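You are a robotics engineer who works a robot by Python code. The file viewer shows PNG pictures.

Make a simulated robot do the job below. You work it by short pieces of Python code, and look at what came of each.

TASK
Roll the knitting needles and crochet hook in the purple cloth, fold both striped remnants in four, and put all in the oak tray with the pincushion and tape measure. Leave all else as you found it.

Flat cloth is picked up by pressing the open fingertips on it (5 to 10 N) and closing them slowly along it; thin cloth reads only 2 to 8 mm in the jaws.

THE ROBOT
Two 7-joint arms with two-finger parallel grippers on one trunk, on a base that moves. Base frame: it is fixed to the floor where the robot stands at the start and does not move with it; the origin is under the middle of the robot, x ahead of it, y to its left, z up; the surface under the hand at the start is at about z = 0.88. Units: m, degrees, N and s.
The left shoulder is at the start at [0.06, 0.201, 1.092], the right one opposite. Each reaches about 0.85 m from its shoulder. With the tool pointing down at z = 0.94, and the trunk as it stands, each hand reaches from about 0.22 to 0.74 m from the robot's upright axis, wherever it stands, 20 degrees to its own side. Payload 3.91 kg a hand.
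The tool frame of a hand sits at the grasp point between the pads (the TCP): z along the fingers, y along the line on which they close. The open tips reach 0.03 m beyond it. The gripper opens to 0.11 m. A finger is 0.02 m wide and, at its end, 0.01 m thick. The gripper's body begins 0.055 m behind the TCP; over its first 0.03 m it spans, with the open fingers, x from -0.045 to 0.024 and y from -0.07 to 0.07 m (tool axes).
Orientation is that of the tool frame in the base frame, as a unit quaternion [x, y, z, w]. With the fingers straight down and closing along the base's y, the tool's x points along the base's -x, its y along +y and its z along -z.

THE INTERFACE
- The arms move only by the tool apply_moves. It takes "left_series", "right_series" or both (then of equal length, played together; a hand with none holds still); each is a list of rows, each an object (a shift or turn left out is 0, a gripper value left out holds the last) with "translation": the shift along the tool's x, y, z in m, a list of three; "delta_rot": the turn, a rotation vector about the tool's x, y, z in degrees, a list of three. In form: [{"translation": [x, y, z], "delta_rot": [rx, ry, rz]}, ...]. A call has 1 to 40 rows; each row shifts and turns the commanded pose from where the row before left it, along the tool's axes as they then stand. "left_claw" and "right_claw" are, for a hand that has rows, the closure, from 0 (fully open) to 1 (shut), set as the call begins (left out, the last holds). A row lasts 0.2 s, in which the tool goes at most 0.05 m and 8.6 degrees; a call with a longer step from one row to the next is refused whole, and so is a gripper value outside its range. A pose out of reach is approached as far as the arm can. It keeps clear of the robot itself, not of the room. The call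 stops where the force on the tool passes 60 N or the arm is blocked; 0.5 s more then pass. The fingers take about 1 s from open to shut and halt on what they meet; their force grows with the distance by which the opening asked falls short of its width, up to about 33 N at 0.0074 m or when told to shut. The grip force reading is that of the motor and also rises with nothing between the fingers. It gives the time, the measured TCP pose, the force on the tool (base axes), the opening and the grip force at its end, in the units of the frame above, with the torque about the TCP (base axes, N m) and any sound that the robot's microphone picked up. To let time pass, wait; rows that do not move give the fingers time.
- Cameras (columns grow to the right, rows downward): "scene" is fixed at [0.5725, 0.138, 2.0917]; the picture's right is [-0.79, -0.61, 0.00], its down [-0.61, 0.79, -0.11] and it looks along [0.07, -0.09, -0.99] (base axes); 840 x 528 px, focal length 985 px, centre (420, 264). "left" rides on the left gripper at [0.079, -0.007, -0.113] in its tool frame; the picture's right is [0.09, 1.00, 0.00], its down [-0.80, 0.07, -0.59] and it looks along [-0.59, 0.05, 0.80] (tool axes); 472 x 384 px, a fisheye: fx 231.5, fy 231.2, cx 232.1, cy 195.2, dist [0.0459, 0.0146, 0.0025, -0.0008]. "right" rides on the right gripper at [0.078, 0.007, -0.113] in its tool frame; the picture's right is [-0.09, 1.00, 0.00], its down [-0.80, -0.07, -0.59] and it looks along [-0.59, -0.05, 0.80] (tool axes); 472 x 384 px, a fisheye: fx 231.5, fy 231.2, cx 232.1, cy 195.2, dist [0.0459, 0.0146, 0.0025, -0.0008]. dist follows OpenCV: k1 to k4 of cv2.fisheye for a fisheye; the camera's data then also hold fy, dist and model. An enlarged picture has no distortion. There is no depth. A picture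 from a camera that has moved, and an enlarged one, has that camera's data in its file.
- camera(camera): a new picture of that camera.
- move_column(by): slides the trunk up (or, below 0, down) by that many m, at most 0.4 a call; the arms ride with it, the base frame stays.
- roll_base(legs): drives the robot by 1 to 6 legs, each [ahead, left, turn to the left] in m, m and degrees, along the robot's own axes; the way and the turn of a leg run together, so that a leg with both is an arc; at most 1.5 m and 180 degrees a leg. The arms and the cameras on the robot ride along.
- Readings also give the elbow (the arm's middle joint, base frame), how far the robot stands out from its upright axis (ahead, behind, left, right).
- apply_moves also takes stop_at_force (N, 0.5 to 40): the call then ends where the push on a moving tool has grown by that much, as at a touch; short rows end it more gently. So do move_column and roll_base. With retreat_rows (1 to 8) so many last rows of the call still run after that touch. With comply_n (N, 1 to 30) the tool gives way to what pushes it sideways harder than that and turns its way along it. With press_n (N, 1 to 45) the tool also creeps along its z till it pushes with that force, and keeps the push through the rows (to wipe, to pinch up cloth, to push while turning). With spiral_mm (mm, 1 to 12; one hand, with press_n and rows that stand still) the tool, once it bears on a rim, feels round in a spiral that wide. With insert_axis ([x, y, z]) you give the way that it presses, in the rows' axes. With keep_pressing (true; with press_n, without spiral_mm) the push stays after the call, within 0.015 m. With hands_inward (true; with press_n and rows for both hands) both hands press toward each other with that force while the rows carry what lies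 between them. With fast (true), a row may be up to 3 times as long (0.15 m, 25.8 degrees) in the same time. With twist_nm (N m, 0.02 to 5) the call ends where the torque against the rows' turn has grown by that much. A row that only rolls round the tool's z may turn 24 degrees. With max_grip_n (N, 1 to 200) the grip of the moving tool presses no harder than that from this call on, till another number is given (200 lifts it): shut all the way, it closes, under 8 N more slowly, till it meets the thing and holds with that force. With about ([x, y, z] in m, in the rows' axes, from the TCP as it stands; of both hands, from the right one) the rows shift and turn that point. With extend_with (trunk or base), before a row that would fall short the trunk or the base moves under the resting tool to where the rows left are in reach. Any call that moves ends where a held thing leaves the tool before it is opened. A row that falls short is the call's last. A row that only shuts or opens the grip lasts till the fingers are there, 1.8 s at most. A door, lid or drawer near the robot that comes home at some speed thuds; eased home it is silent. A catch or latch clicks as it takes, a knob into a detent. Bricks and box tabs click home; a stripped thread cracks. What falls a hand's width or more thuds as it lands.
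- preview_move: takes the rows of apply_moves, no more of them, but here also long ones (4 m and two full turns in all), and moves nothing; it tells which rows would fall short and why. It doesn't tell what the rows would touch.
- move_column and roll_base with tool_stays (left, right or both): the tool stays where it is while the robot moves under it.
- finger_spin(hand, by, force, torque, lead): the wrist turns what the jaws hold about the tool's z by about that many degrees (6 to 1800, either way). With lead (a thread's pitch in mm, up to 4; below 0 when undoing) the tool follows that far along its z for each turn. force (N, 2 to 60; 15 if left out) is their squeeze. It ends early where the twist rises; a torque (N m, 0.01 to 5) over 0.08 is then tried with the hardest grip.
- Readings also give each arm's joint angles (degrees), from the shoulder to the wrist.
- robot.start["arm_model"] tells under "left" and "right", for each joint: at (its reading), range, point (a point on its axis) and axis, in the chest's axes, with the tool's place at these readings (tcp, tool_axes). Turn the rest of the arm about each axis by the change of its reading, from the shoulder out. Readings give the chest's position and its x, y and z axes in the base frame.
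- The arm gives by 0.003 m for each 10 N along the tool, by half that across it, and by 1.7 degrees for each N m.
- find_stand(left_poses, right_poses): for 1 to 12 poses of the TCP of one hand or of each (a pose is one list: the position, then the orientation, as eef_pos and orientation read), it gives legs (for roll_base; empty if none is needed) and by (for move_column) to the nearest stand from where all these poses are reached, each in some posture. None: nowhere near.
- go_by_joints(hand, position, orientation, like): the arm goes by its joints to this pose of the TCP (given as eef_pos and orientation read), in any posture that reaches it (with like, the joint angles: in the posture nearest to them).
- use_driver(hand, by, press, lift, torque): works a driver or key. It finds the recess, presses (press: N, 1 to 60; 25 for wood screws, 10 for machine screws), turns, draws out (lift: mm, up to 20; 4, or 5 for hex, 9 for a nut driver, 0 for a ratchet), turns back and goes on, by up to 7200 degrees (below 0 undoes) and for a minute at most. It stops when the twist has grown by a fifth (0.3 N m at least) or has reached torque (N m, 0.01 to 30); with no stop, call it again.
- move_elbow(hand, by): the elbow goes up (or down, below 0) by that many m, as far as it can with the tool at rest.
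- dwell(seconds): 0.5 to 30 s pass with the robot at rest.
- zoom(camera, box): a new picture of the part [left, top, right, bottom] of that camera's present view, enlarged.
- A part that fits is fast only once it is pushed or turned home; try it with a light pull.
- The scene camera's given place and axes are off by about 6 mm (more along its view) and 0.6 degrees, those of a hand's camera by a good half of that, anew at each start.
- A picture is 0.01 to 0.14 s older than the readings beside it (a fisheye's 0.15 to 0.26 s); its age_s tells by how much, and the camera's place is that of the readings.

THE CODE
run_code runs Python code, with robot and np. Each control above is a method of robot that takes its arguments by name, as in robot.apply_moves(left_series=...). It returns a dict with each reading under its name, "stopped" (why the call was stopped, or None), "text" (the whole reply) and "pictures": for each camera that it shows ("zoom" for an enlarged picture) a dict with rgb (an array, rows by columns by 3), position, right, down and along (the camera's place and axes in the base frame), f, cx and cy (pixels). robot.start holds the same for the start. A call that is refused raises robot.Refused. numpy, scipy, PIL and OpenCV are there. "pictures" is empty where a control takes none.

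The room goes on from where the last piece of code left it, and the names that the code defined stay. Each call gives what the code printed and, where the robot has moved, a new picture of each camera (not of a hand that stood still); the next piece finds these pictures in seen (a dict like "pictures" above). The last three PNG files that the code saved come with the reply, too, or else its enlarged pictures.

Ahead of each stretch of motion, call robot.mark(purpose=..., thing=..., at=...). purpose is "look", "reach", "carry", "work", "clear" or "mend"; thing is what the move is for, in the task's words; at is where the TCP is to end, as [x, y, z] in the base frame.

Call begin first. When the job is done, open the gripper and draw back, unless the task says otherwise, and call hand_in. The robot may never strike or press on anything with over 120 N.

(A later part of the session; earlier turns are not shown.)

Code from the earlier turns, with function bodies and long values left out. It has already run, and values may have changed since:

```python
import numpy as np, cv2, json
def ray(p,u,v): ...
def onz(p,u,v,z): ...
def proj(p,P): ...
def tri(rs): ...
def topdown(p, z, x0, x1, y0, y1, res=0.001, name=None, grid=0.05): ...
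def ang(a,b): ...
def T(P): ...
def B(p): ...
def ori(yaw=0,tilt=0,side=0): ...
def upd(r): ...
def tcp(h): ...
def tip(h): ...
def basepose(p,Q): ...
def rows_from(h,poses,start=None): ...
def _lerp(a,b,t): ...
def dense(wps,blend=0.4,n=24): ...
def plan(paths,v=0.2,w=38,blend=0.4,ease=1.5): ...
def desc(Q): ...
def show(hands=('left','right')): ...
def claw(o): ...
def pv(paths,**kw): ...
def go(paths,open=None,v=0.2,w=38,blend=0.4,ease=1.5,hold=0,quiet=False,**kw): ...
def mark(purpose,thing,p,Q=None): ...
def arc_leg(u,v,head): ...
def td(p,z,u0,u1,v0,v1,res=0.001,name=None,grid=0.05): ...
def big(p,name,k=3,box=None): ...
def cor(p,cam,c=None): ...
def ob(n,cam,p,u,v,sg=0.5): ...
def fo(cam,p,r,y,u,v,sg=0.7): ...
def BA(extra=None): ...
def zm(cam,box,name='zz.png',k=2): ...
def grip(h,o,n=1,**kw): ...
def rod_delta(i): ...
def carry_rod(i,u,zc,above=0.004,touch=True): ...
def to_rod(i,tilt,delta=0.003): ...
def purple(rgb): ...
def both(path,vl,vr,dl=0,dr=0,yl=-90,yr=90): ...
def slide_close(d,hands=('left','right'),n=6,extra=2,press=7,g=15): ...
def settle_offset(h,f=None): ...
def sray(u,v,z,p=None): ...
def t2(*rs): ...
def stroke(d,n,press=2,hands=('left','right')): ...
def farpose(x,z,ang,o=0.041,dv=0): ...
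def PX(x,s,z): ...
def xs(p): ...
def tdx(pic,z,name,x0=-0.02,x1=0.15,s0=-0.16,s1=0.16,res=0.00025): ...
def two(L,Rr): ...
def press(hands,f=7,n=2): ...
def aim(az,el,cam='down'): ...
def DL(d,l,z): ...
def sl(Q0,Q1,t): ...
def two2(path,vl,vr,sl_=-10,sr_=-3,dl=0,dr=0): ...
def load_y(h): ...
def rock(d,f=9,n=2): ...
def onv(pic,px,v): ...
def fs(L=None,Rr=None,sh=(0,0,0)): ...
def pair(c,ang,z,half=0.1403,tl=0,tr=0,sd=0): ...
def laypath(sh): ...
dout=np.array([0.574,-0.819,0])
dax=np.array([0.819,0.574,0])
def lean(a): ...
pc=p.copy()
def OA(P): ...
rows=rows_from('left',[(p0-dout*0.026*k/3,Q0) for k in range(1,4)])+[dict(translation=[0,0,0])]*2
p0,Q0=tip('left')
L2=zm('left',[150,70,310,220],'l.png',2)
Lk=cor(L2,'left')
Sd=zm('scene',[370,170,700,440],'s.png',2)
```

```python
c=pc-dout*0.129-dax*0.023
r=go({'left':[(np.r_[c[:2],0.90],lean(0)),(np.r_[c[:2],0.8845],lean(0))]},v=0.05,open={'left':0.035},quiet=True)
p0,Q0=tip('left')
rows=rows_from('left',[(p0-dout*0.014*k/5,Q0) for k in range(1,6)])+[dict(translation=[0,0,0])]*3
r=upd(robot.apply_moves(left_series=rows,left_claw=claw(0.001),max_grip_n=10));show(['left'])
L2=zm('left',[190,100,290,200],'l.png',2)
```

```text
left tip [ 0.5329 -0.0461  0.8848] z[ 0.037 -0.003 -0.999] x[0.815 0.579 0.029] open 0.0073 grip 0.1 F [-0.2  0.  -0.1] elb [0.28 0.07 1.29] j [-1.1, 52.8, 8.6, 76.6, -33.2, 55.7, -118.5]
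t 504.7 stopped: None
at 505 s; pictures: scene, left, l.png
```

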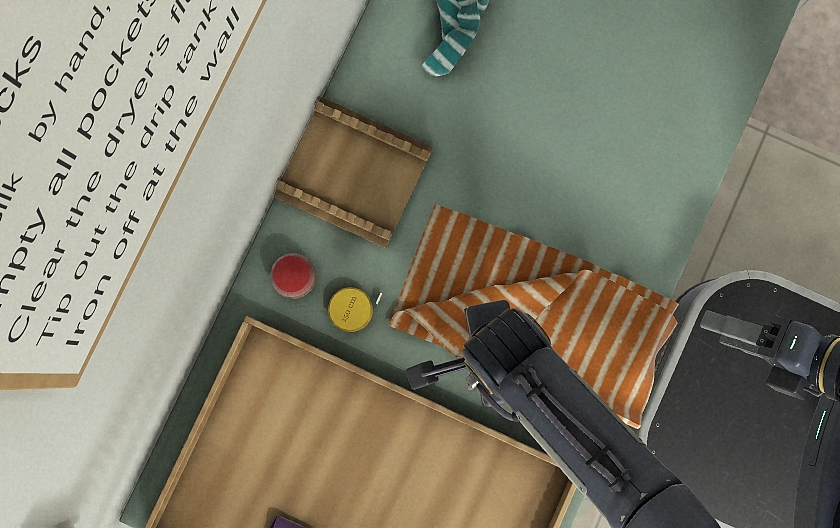

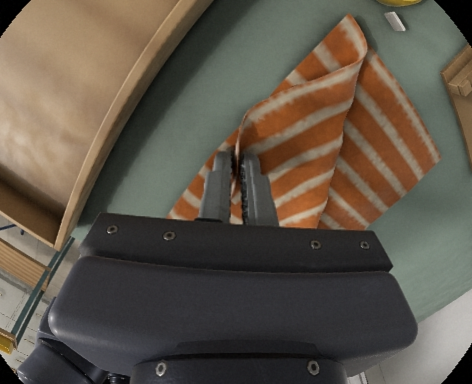

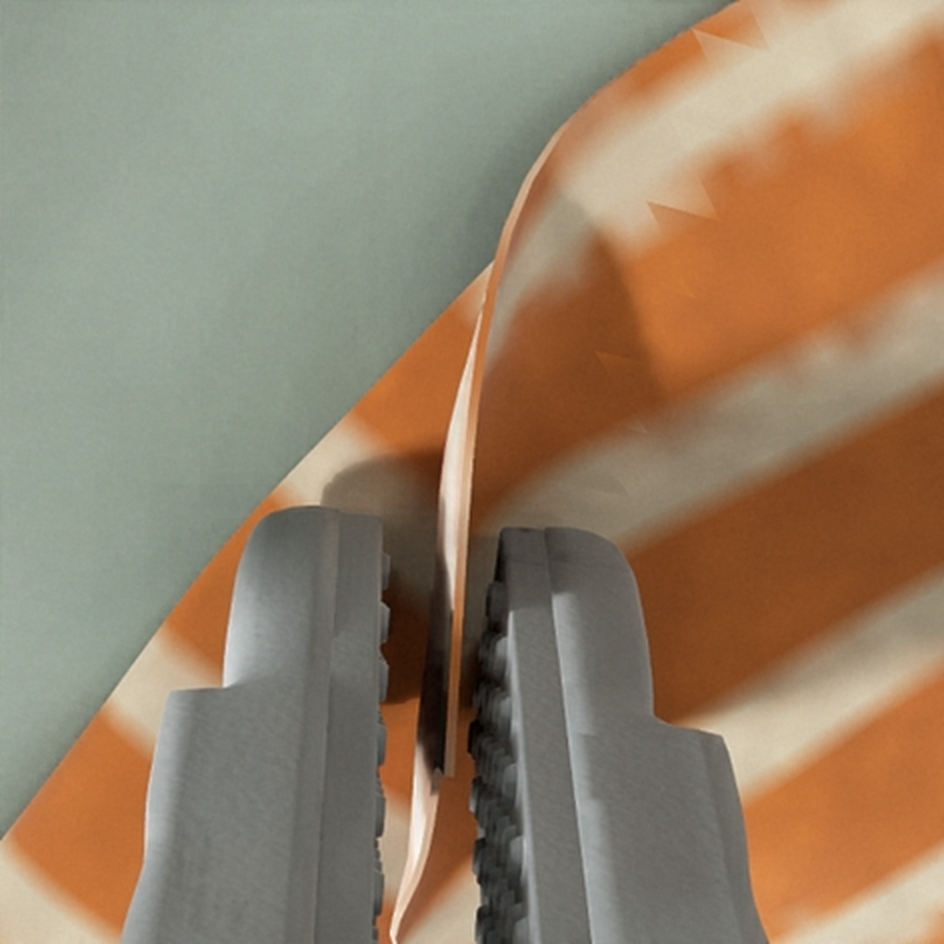

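```python
r=grip('left',0.0,n=1,max_grip_n=12)
C2=T(onz(cor(Sd,'scene'),452/2,131/2,0.882));print(C2,OA(C2))
QLg=ori(-145,6,0)
e=C2-dout*0.026-dax*0.002
def W_(o,a,z): q=pc+dout*o+dax*a;q[2]=z;return q
eo,ea,_=OA(e)
P={'left':[(W_(-0.125,-0.022,0.925),lean(8)),(W_(-0.065,-0.015,0.955),lean(0)),(W_(-0.005,ea*0.7-0.004,0.935),lean(-12)),(W_(eo,ea,0.900),lean(-22))]}
pv(P,v=0.08)
mark('mend','striped remnant (orange), lay the corner on the lower one',P['left'][-1][0],lean(-22))
if r['left_opening']>0.001:
    r=go(P,v=0.08,hold=2)
    L2=zm('left',[110,60,330,240],'l.png',2)
    Sd=zm('scene',[370,170,700,440],'s.png',2)
    R2=zm('right',[100,80,300,260],'r.png',2)
```

```text
left tip [ 0.5333 -0.0462  0.8844] z[ 0.037 -0.003 -0.999] x[0.815 0.579 0.029] open 0.0019 grip 10.6 F [ 0.2 -0.2  1. ] elb [0.28 0.07 1.29] j [-1.0, 52.9, 8.7, 76.5, -33.1, 55.7, -118.6]
t 505.4 stopped: None
[ 0.6669 -0.187   0.882 ] [0.0492 0.006  0.882 ]
rows 16 left hand would fall short: row 13, 14, 15, 16 (row 13: joint 4 at its end (1 is at the shoulder); short by 0.01 m and 2.0 degrees; no clear posture reaches the last pose from here; it does with the base 0.2 m ahead and 0.0 to the left; it does with the tool turned by [0.0, -29.0, -8.0] degrees about the base axes; with extend_with the robot looks for a place from which the rows are in reach)
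left tip [ 0.629  -0.1487  0.9301] z[-0.018  0.183 -0.983] x[0.828 0.553 0.087] open 0.0019 grip 10.8 F [-0.1  0.3 -0.6] elb [ 0.34 -0.1   1.14] j [-18.4, 89.4, 2.5, 1.8, -31.5, 99.2, -129.2]
t 508.7 stopped: None
at 509 s; pictures: scene, left, l.png, s.png, r.png
```

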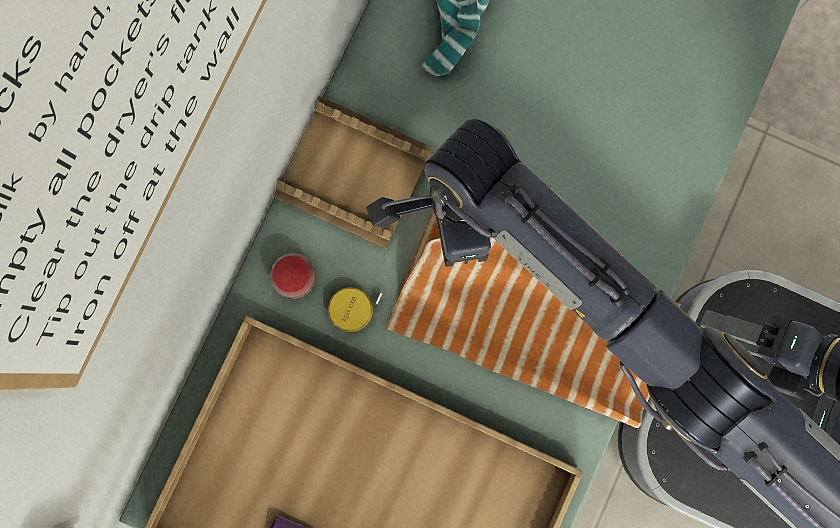

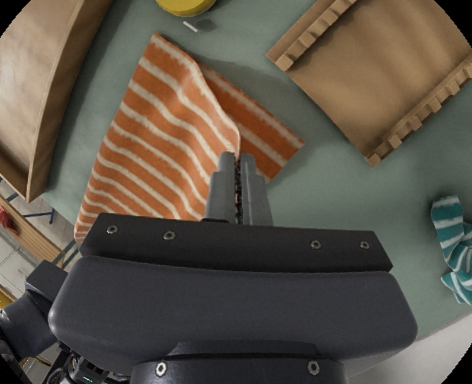

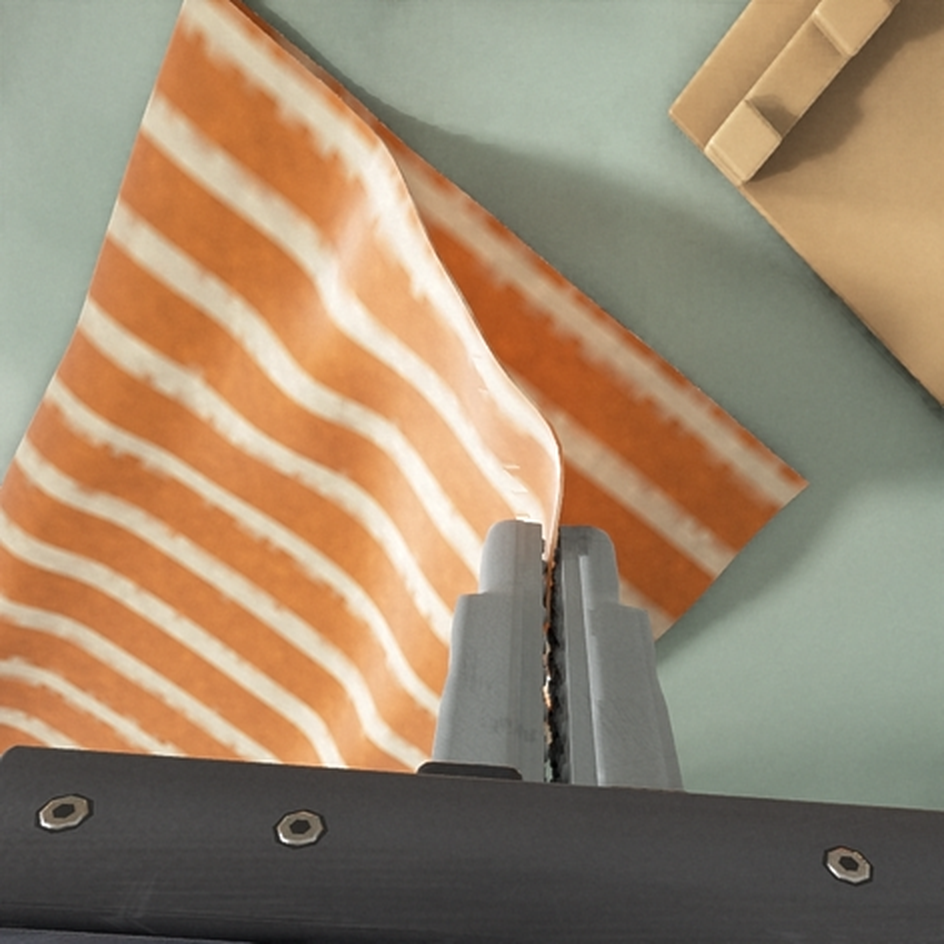

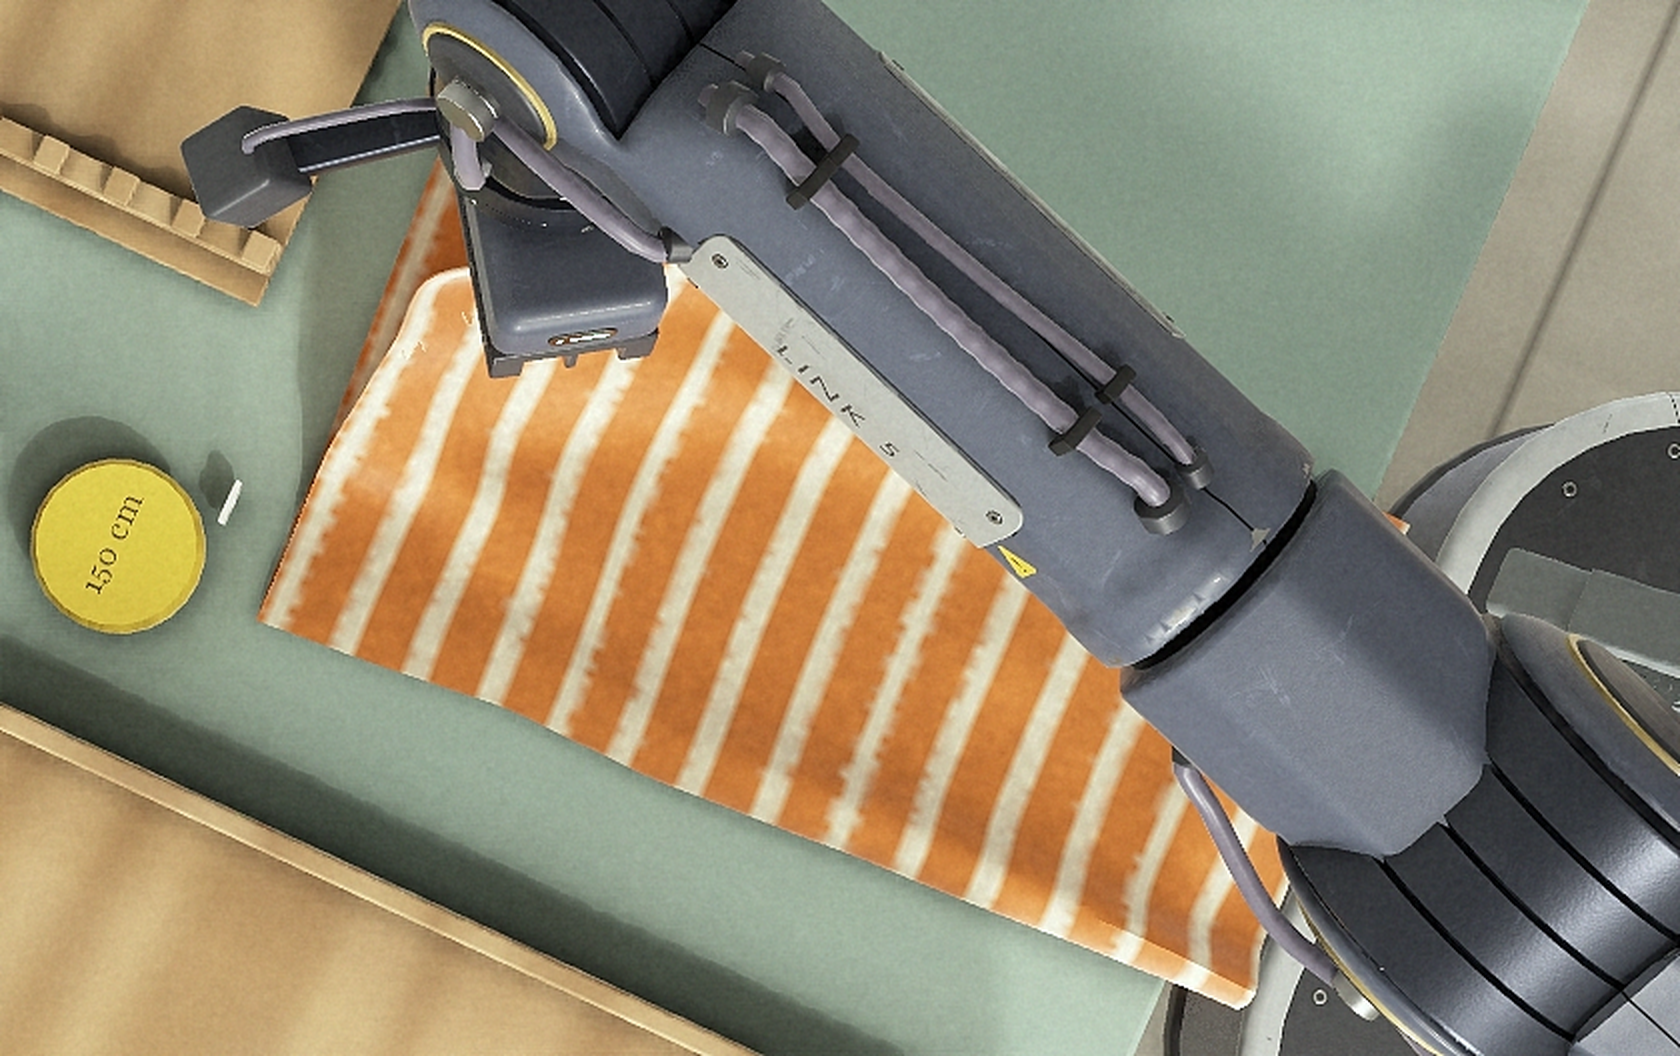

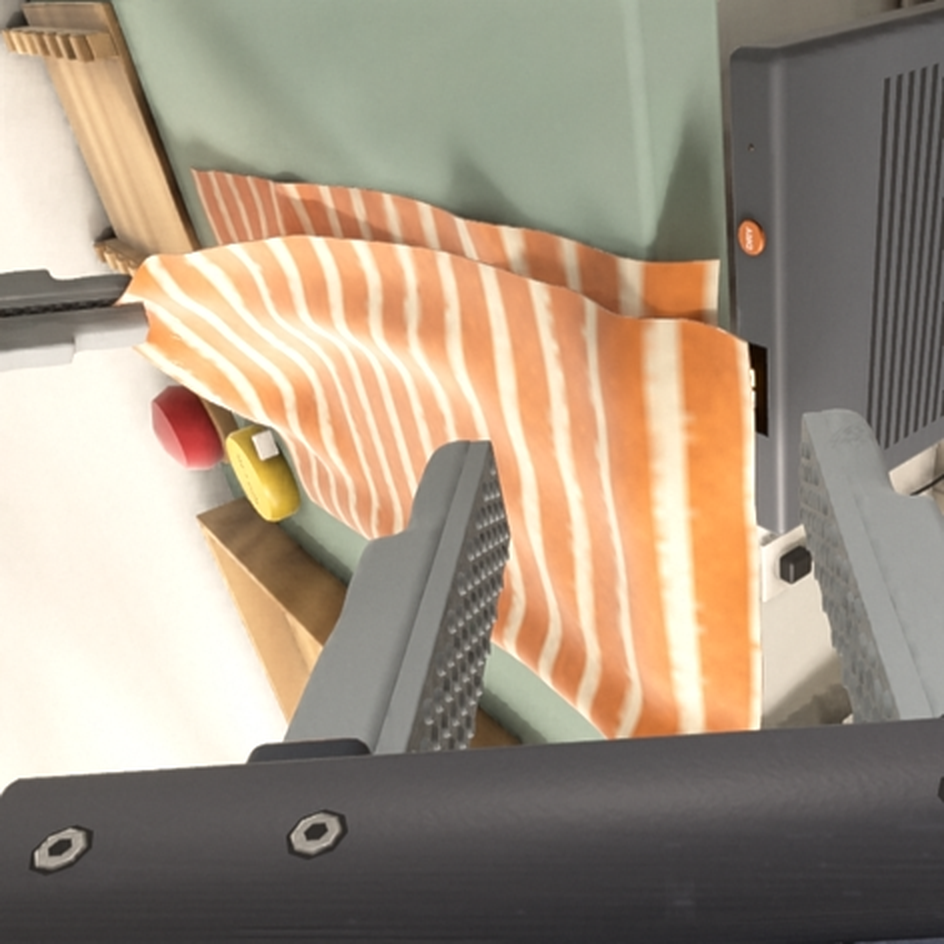

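```python
C2=T(onz(cor(L2,'left'),807/2,483/2,0.882));print(C2)
e=C2-dout*0.024;e[2]=0.896
P={'left':[(e,ori(-145,10,0))]}
pv(P,v=0.06)
```

```text
[ 0.6697 -0.1894  0.882 ]
rows 6 every row is in reach
at 509 s; pictures: scene
```

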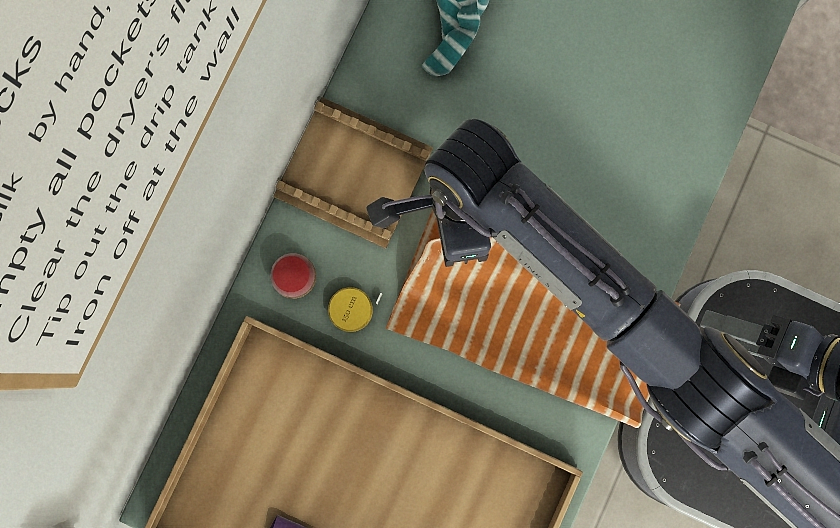

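```python
r=go(P,v=0.06,hold=1,stop_at_force=5)
L2=zm('left',[110,60,330,240],'l.png',2)
```

```text
left tip [ 0.655  -0.1696  0.8959] z[ 0.175 -0.    -0.985] x[0.806 0.574 0.143] open 0.0019 grip 10.2 F [-0.2  0.2 -0.1] elb [ 0.33 -0.04  1.2 ] j [-13.7, 76.4, 9.1, 33.7, -33.3, 68.6, -119.0]
t 511.0 stopped: None
at 511 s; pictures: scene, left, l.png
```

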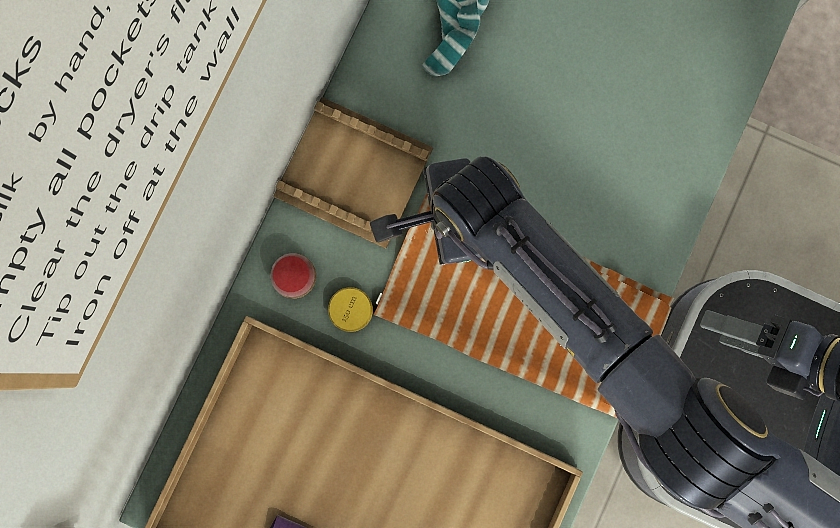

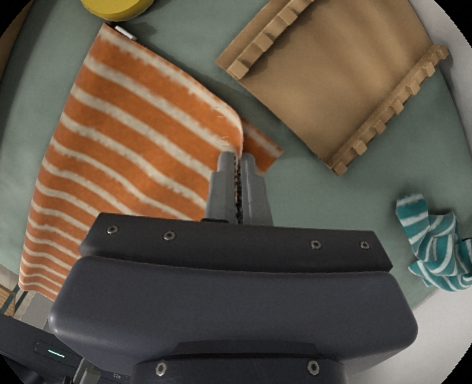

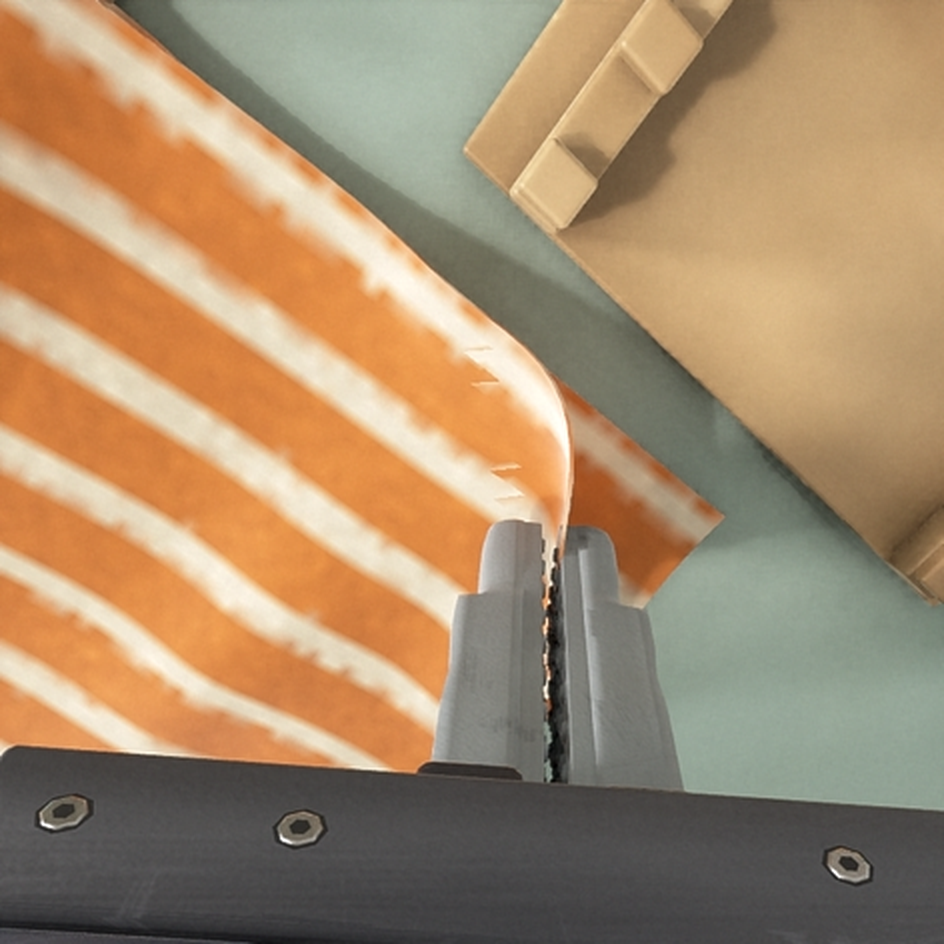

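```python
r=grip('left',0.03,n=1,max_grip_n=30)
mark('reach','striped remnant (orange), overhanging end',[0.305,-0.05,0.925],ori(-90,50))
P={'left':[(e+dout*0.005+[0,0,0.035],ori(-145,10,0)),([0.56,-0.08,0.97],ori(-125,18,0)),([0.40,-0.04,0.97],ori(-100,36,0)),([0.305,-0.05,0.925],ori(-90,50,0))]}
pv(P,v=0.16)
```

```text
left tip [ 0.6552 -0.1698  0.8961] z[ 0.175 -0.    -0.985] x[0.806 0.574 0.143] open 0.0299 grip 0.1 F [-0.2  0.1  0. ] elb [ 0.33 -0.04  1.19] j [-13.7, 76.6, 9.2, 33.3, -33.3, 68.8, -119.1]
t 512.0 stopped: None
rows 16 left hand would fall short: row 15, 16 (row 15: joint 4 at its end (1 is at the shoulder); short by 0.023 m and 3.0 degrees; the last pose is in reach with the trunk moved by -0.15 m; with extend_with the robot looks for a place from which the rows are in reach)
at 512 s; pictures: scene, left
```

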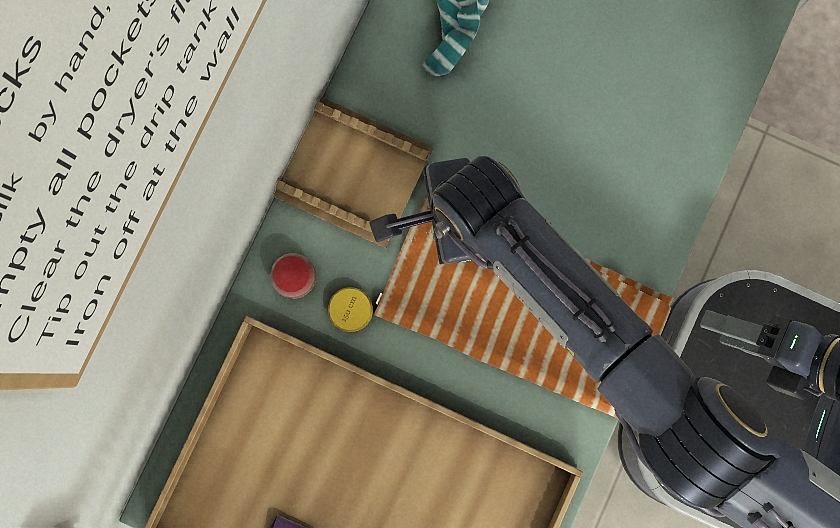

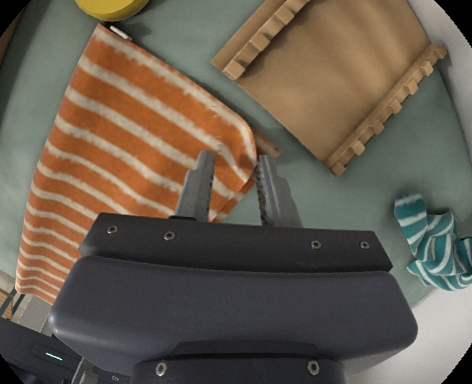

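```python
for u,t in ((0.335,48),(0.34,45)):
    P={'left':[(e+dout*0.008+[0,0,0.035],ori(-145,10,0)),([0.56,-0.08,0.97],ori(-125,18,0)),([0.42,-0.045,0.97],ori(-100,34,0)),([u,-0.05,0.925],ori(-90,t,0)),([0.345,-0.05,0.878],ori(-90,t,0))]}
    pv(P,v=0.16)
```

```text
rows 17 every row is in reach
rows 16 every row is in reach
at 512 s; pictures: scene
```

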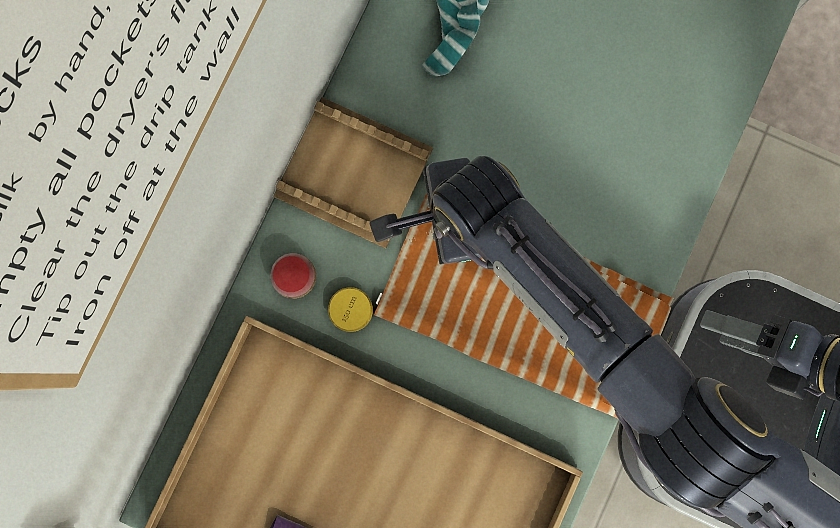

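```python
P={'left':[(e+dout*0.008+[0,0,0.035],ori(-145,10,0)),([0.56,-0.08,0.97],ori(-125,18,0)),([0.42,-0.045,0.97],ori(-100,34,0)),([0.335,-0.05,0.925],ori(-90,48,0))]}
r=go(P,v=0.16,open={'left':0.05},hold=2);show(['right'])
Ld=zm('left',[130,60,360,250],'l.png',2)
Rd=zm('right',[130,60,360,250],'r.png',2)
Sd=zm('scene',[350,160,720,450],'s.png',2)
```

```text
left tip [ 0.3409 -0.049   0.9286] z[ 0.733  0.    -0.681] x[0.011 1.    0.012] open 0.0499 grip 0.1 F [ 0.1 -0.1 -0.2] elb [ 0.12 -0.14  1.38] j [-66.3, 48.3, -54.2, 151.5, 1.7, -40.1, -65.3]
t 516.1 stopped: None
right tip [ 0.3043 -0.1858  0.9249] z[ 0.764  0.002 -0.646] x[-0.002 -1.    -0.006] open 0.0502 grip 0.1 F [ 0.2 -0.7 -0.1] elb [ 0.06 -0.23  1.38] j [-80.1, 51.7, -20.4, 137.0, -108.0, 38.5, 79.1]
t 516.1 stopped: None
at 516 s; pictures: scene, left, l.png, r.png, s.png
```

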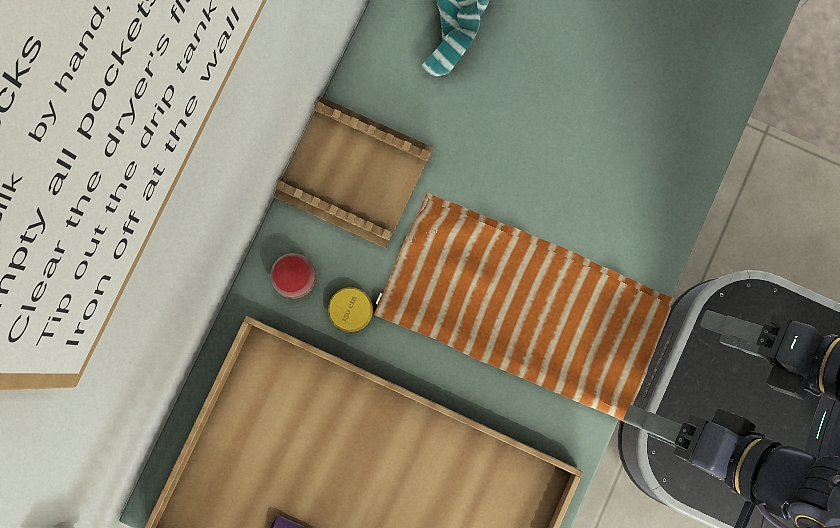

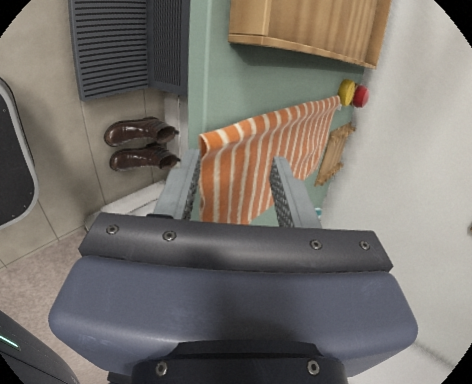

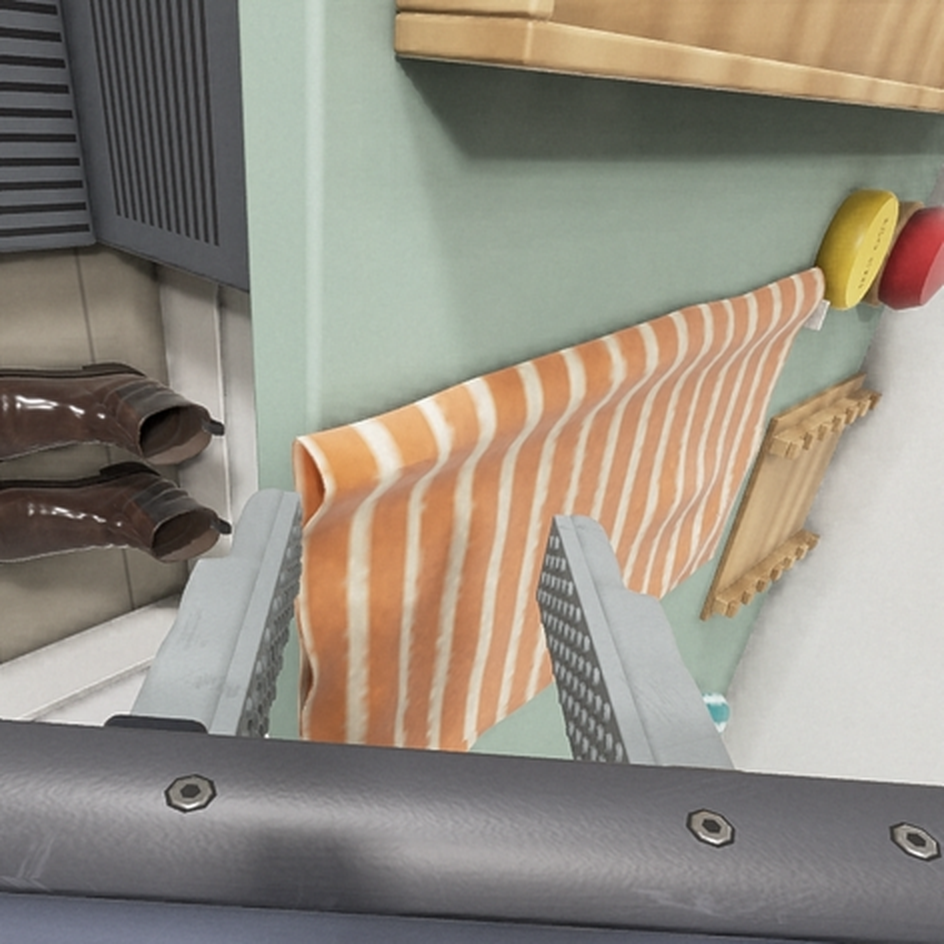

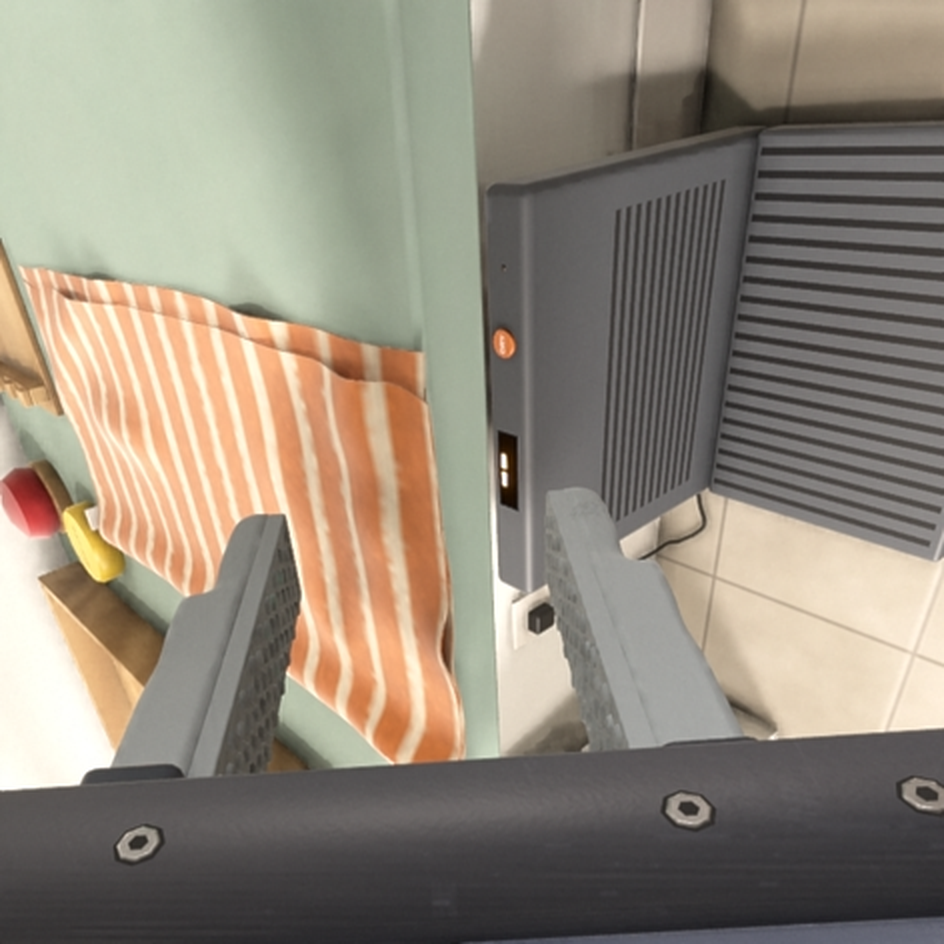

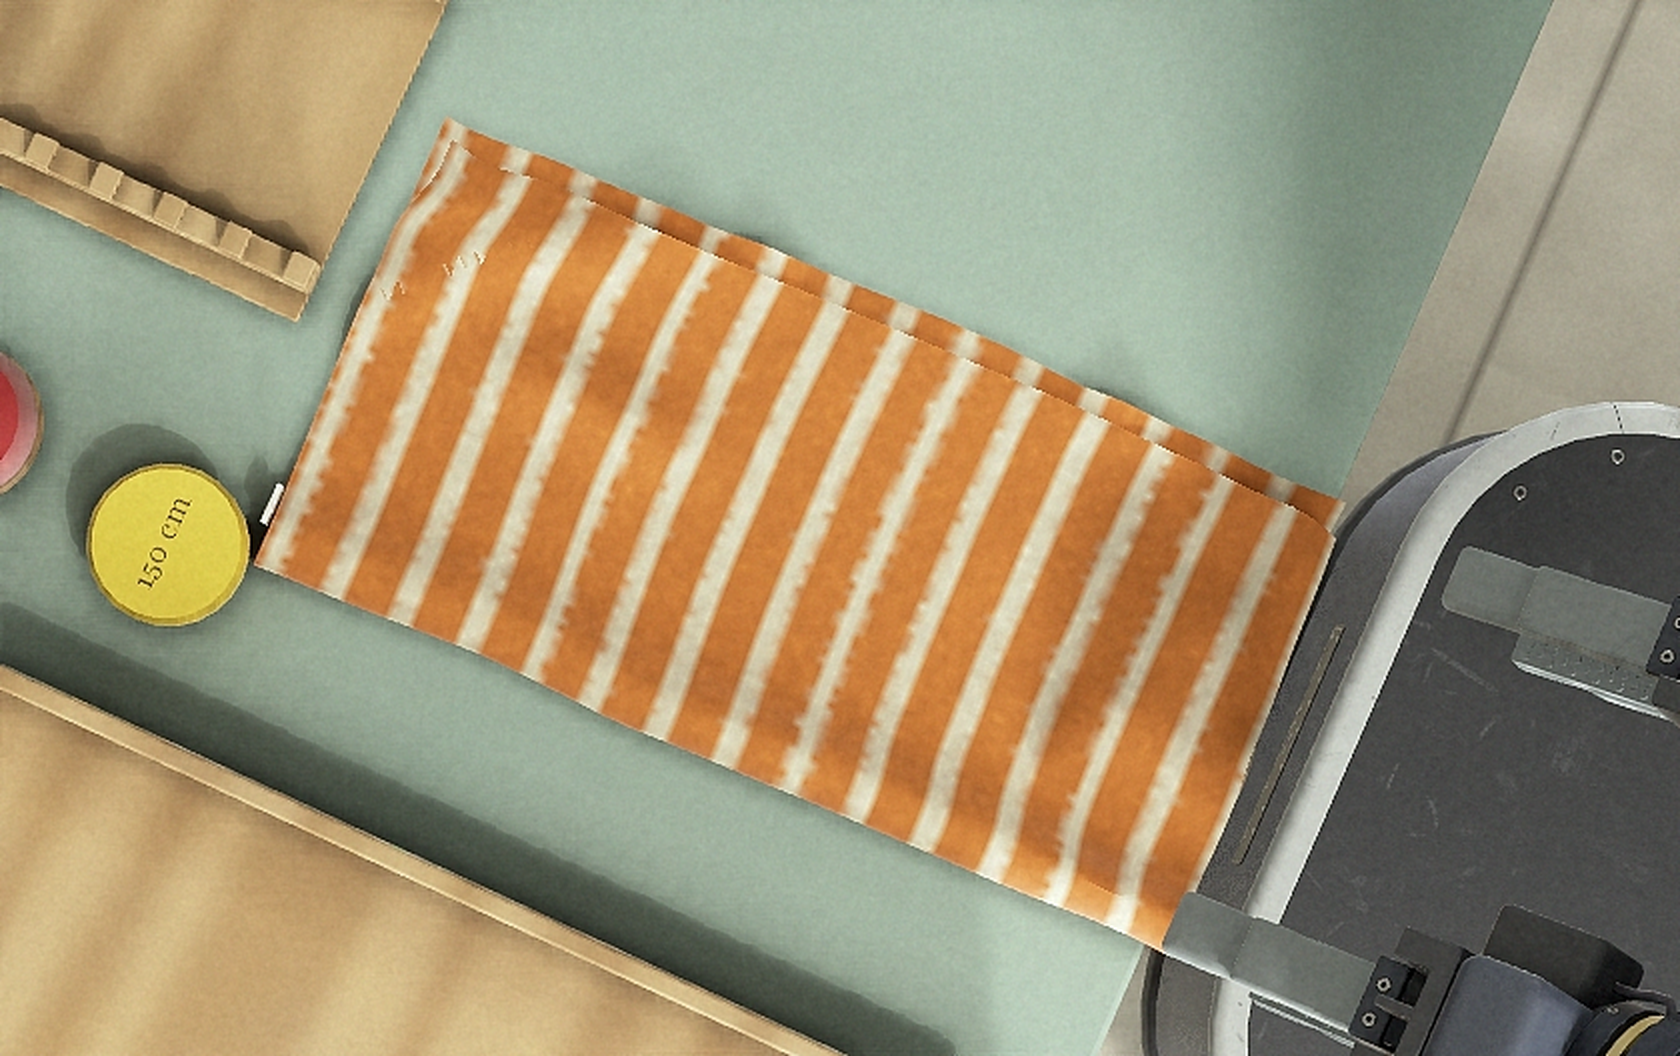

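```python
show()
S=robot.camera(camera='scene')['pictures']['scene']
from PIL import Image
Image.fromarray(S['rgb']).save('s.png')
```

```text
left tip [ 0.3409 -0.049   0.9286] z[ 0.733  0.    -0.681] x[0.011 1.    0.012] open 0.0499 grip 0.1 F [ 0.1 -0.1 -0.2] elb [ 0.12 -0.14  1.38] j [-66.3, 48.3, -54.2, 151.5, 1.7, -40.1, -65.3]
right tip [ 0.3043 -0.1858  0.9249] z[ 0.764  0.002 -0.646] x[-0.002 -1.    -0.006] open 0.0502 grip 0.1 F [ 0.2 -0.7 -0.1] elb [ 0.06 -0.23  1.38] j [-80.1, 51.7, -20.4, 137.0, -108.0, 38.5, 79.1]
t 516.1 stopped: None
at 516 s; pictures: s.png
```

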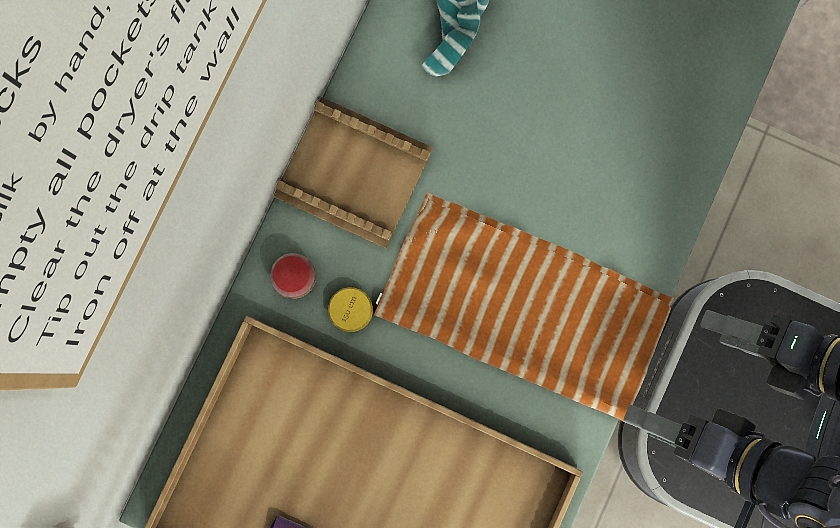

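```python
L=robot.camera(camera='left')['pictures']['left'];Rr=robot.camera(camera='right')['pictures']['right']
Image.fromarray(np.hstack([L['rgb'],Rr['rgb']])).resize((1888,768),Image.LANCZOS).save('lr.png')
td(cor(S,'scene'),0.882,0.28,0.74,-0.28,0.06,0.0005,'td.png')
```

```text
at 516 s; pictures: lr.png, td.png
```

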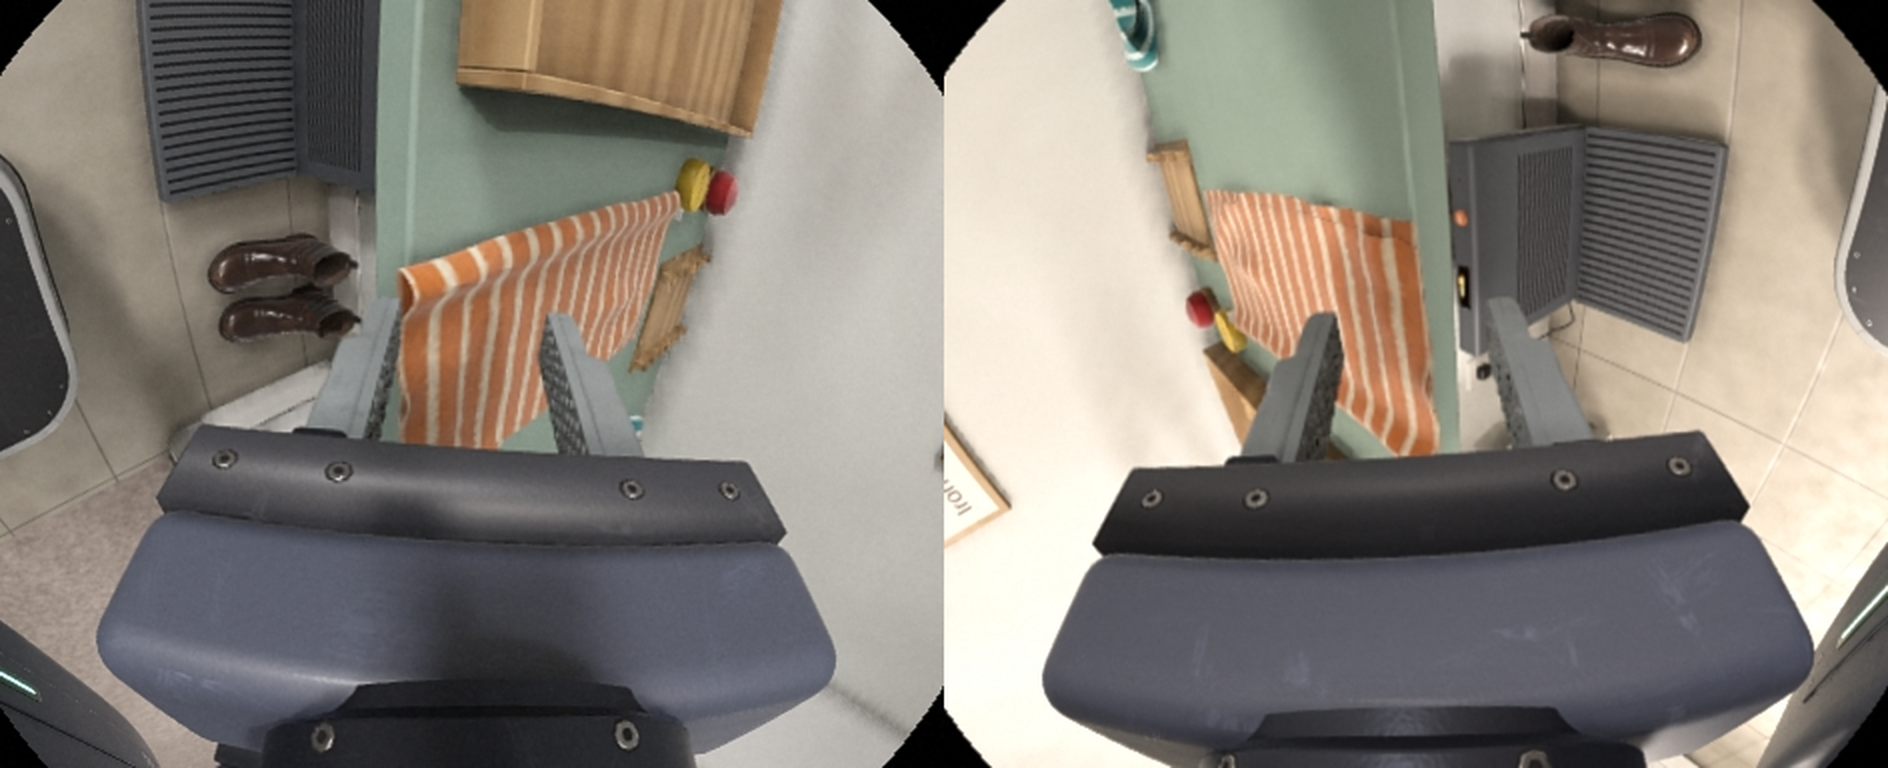

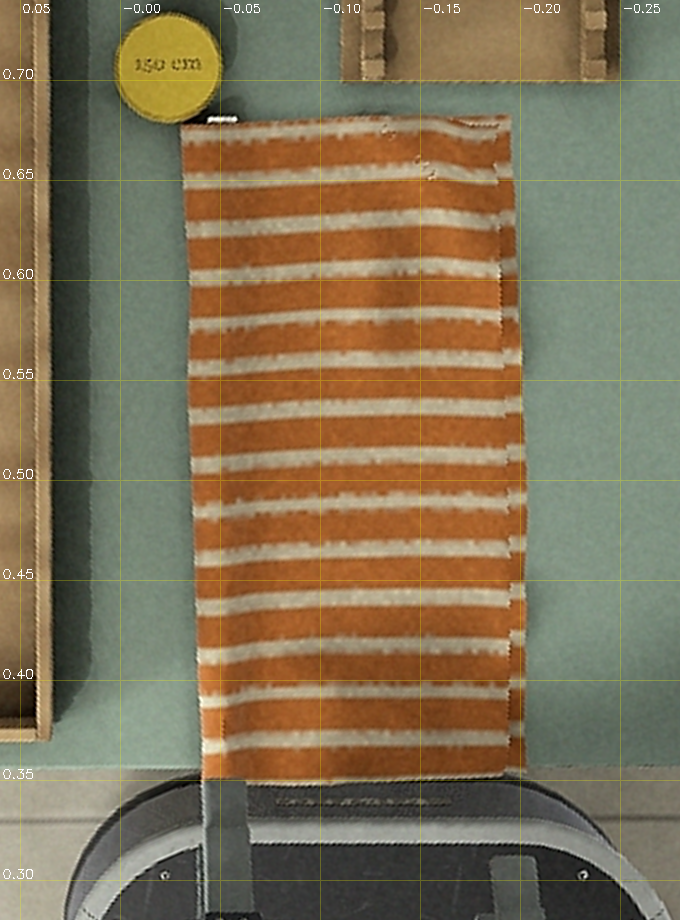

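```python
Ld=zm('left',[160,100,280,200],'l.png',2);Rd=zm('right',[190,90,310,190],'r.png',2);Sd=zm('scene',[580,270,740,440],'s2.png',2)
print(Ld['rgb'].shape,Rd['rgb'].shape,Sd['rgb'].shape)
```

```text
(472, 472, 3) (472, 472, 3) (528, 840, 3)
at 516 s; pictures: l.png, r.png, s2.png
```

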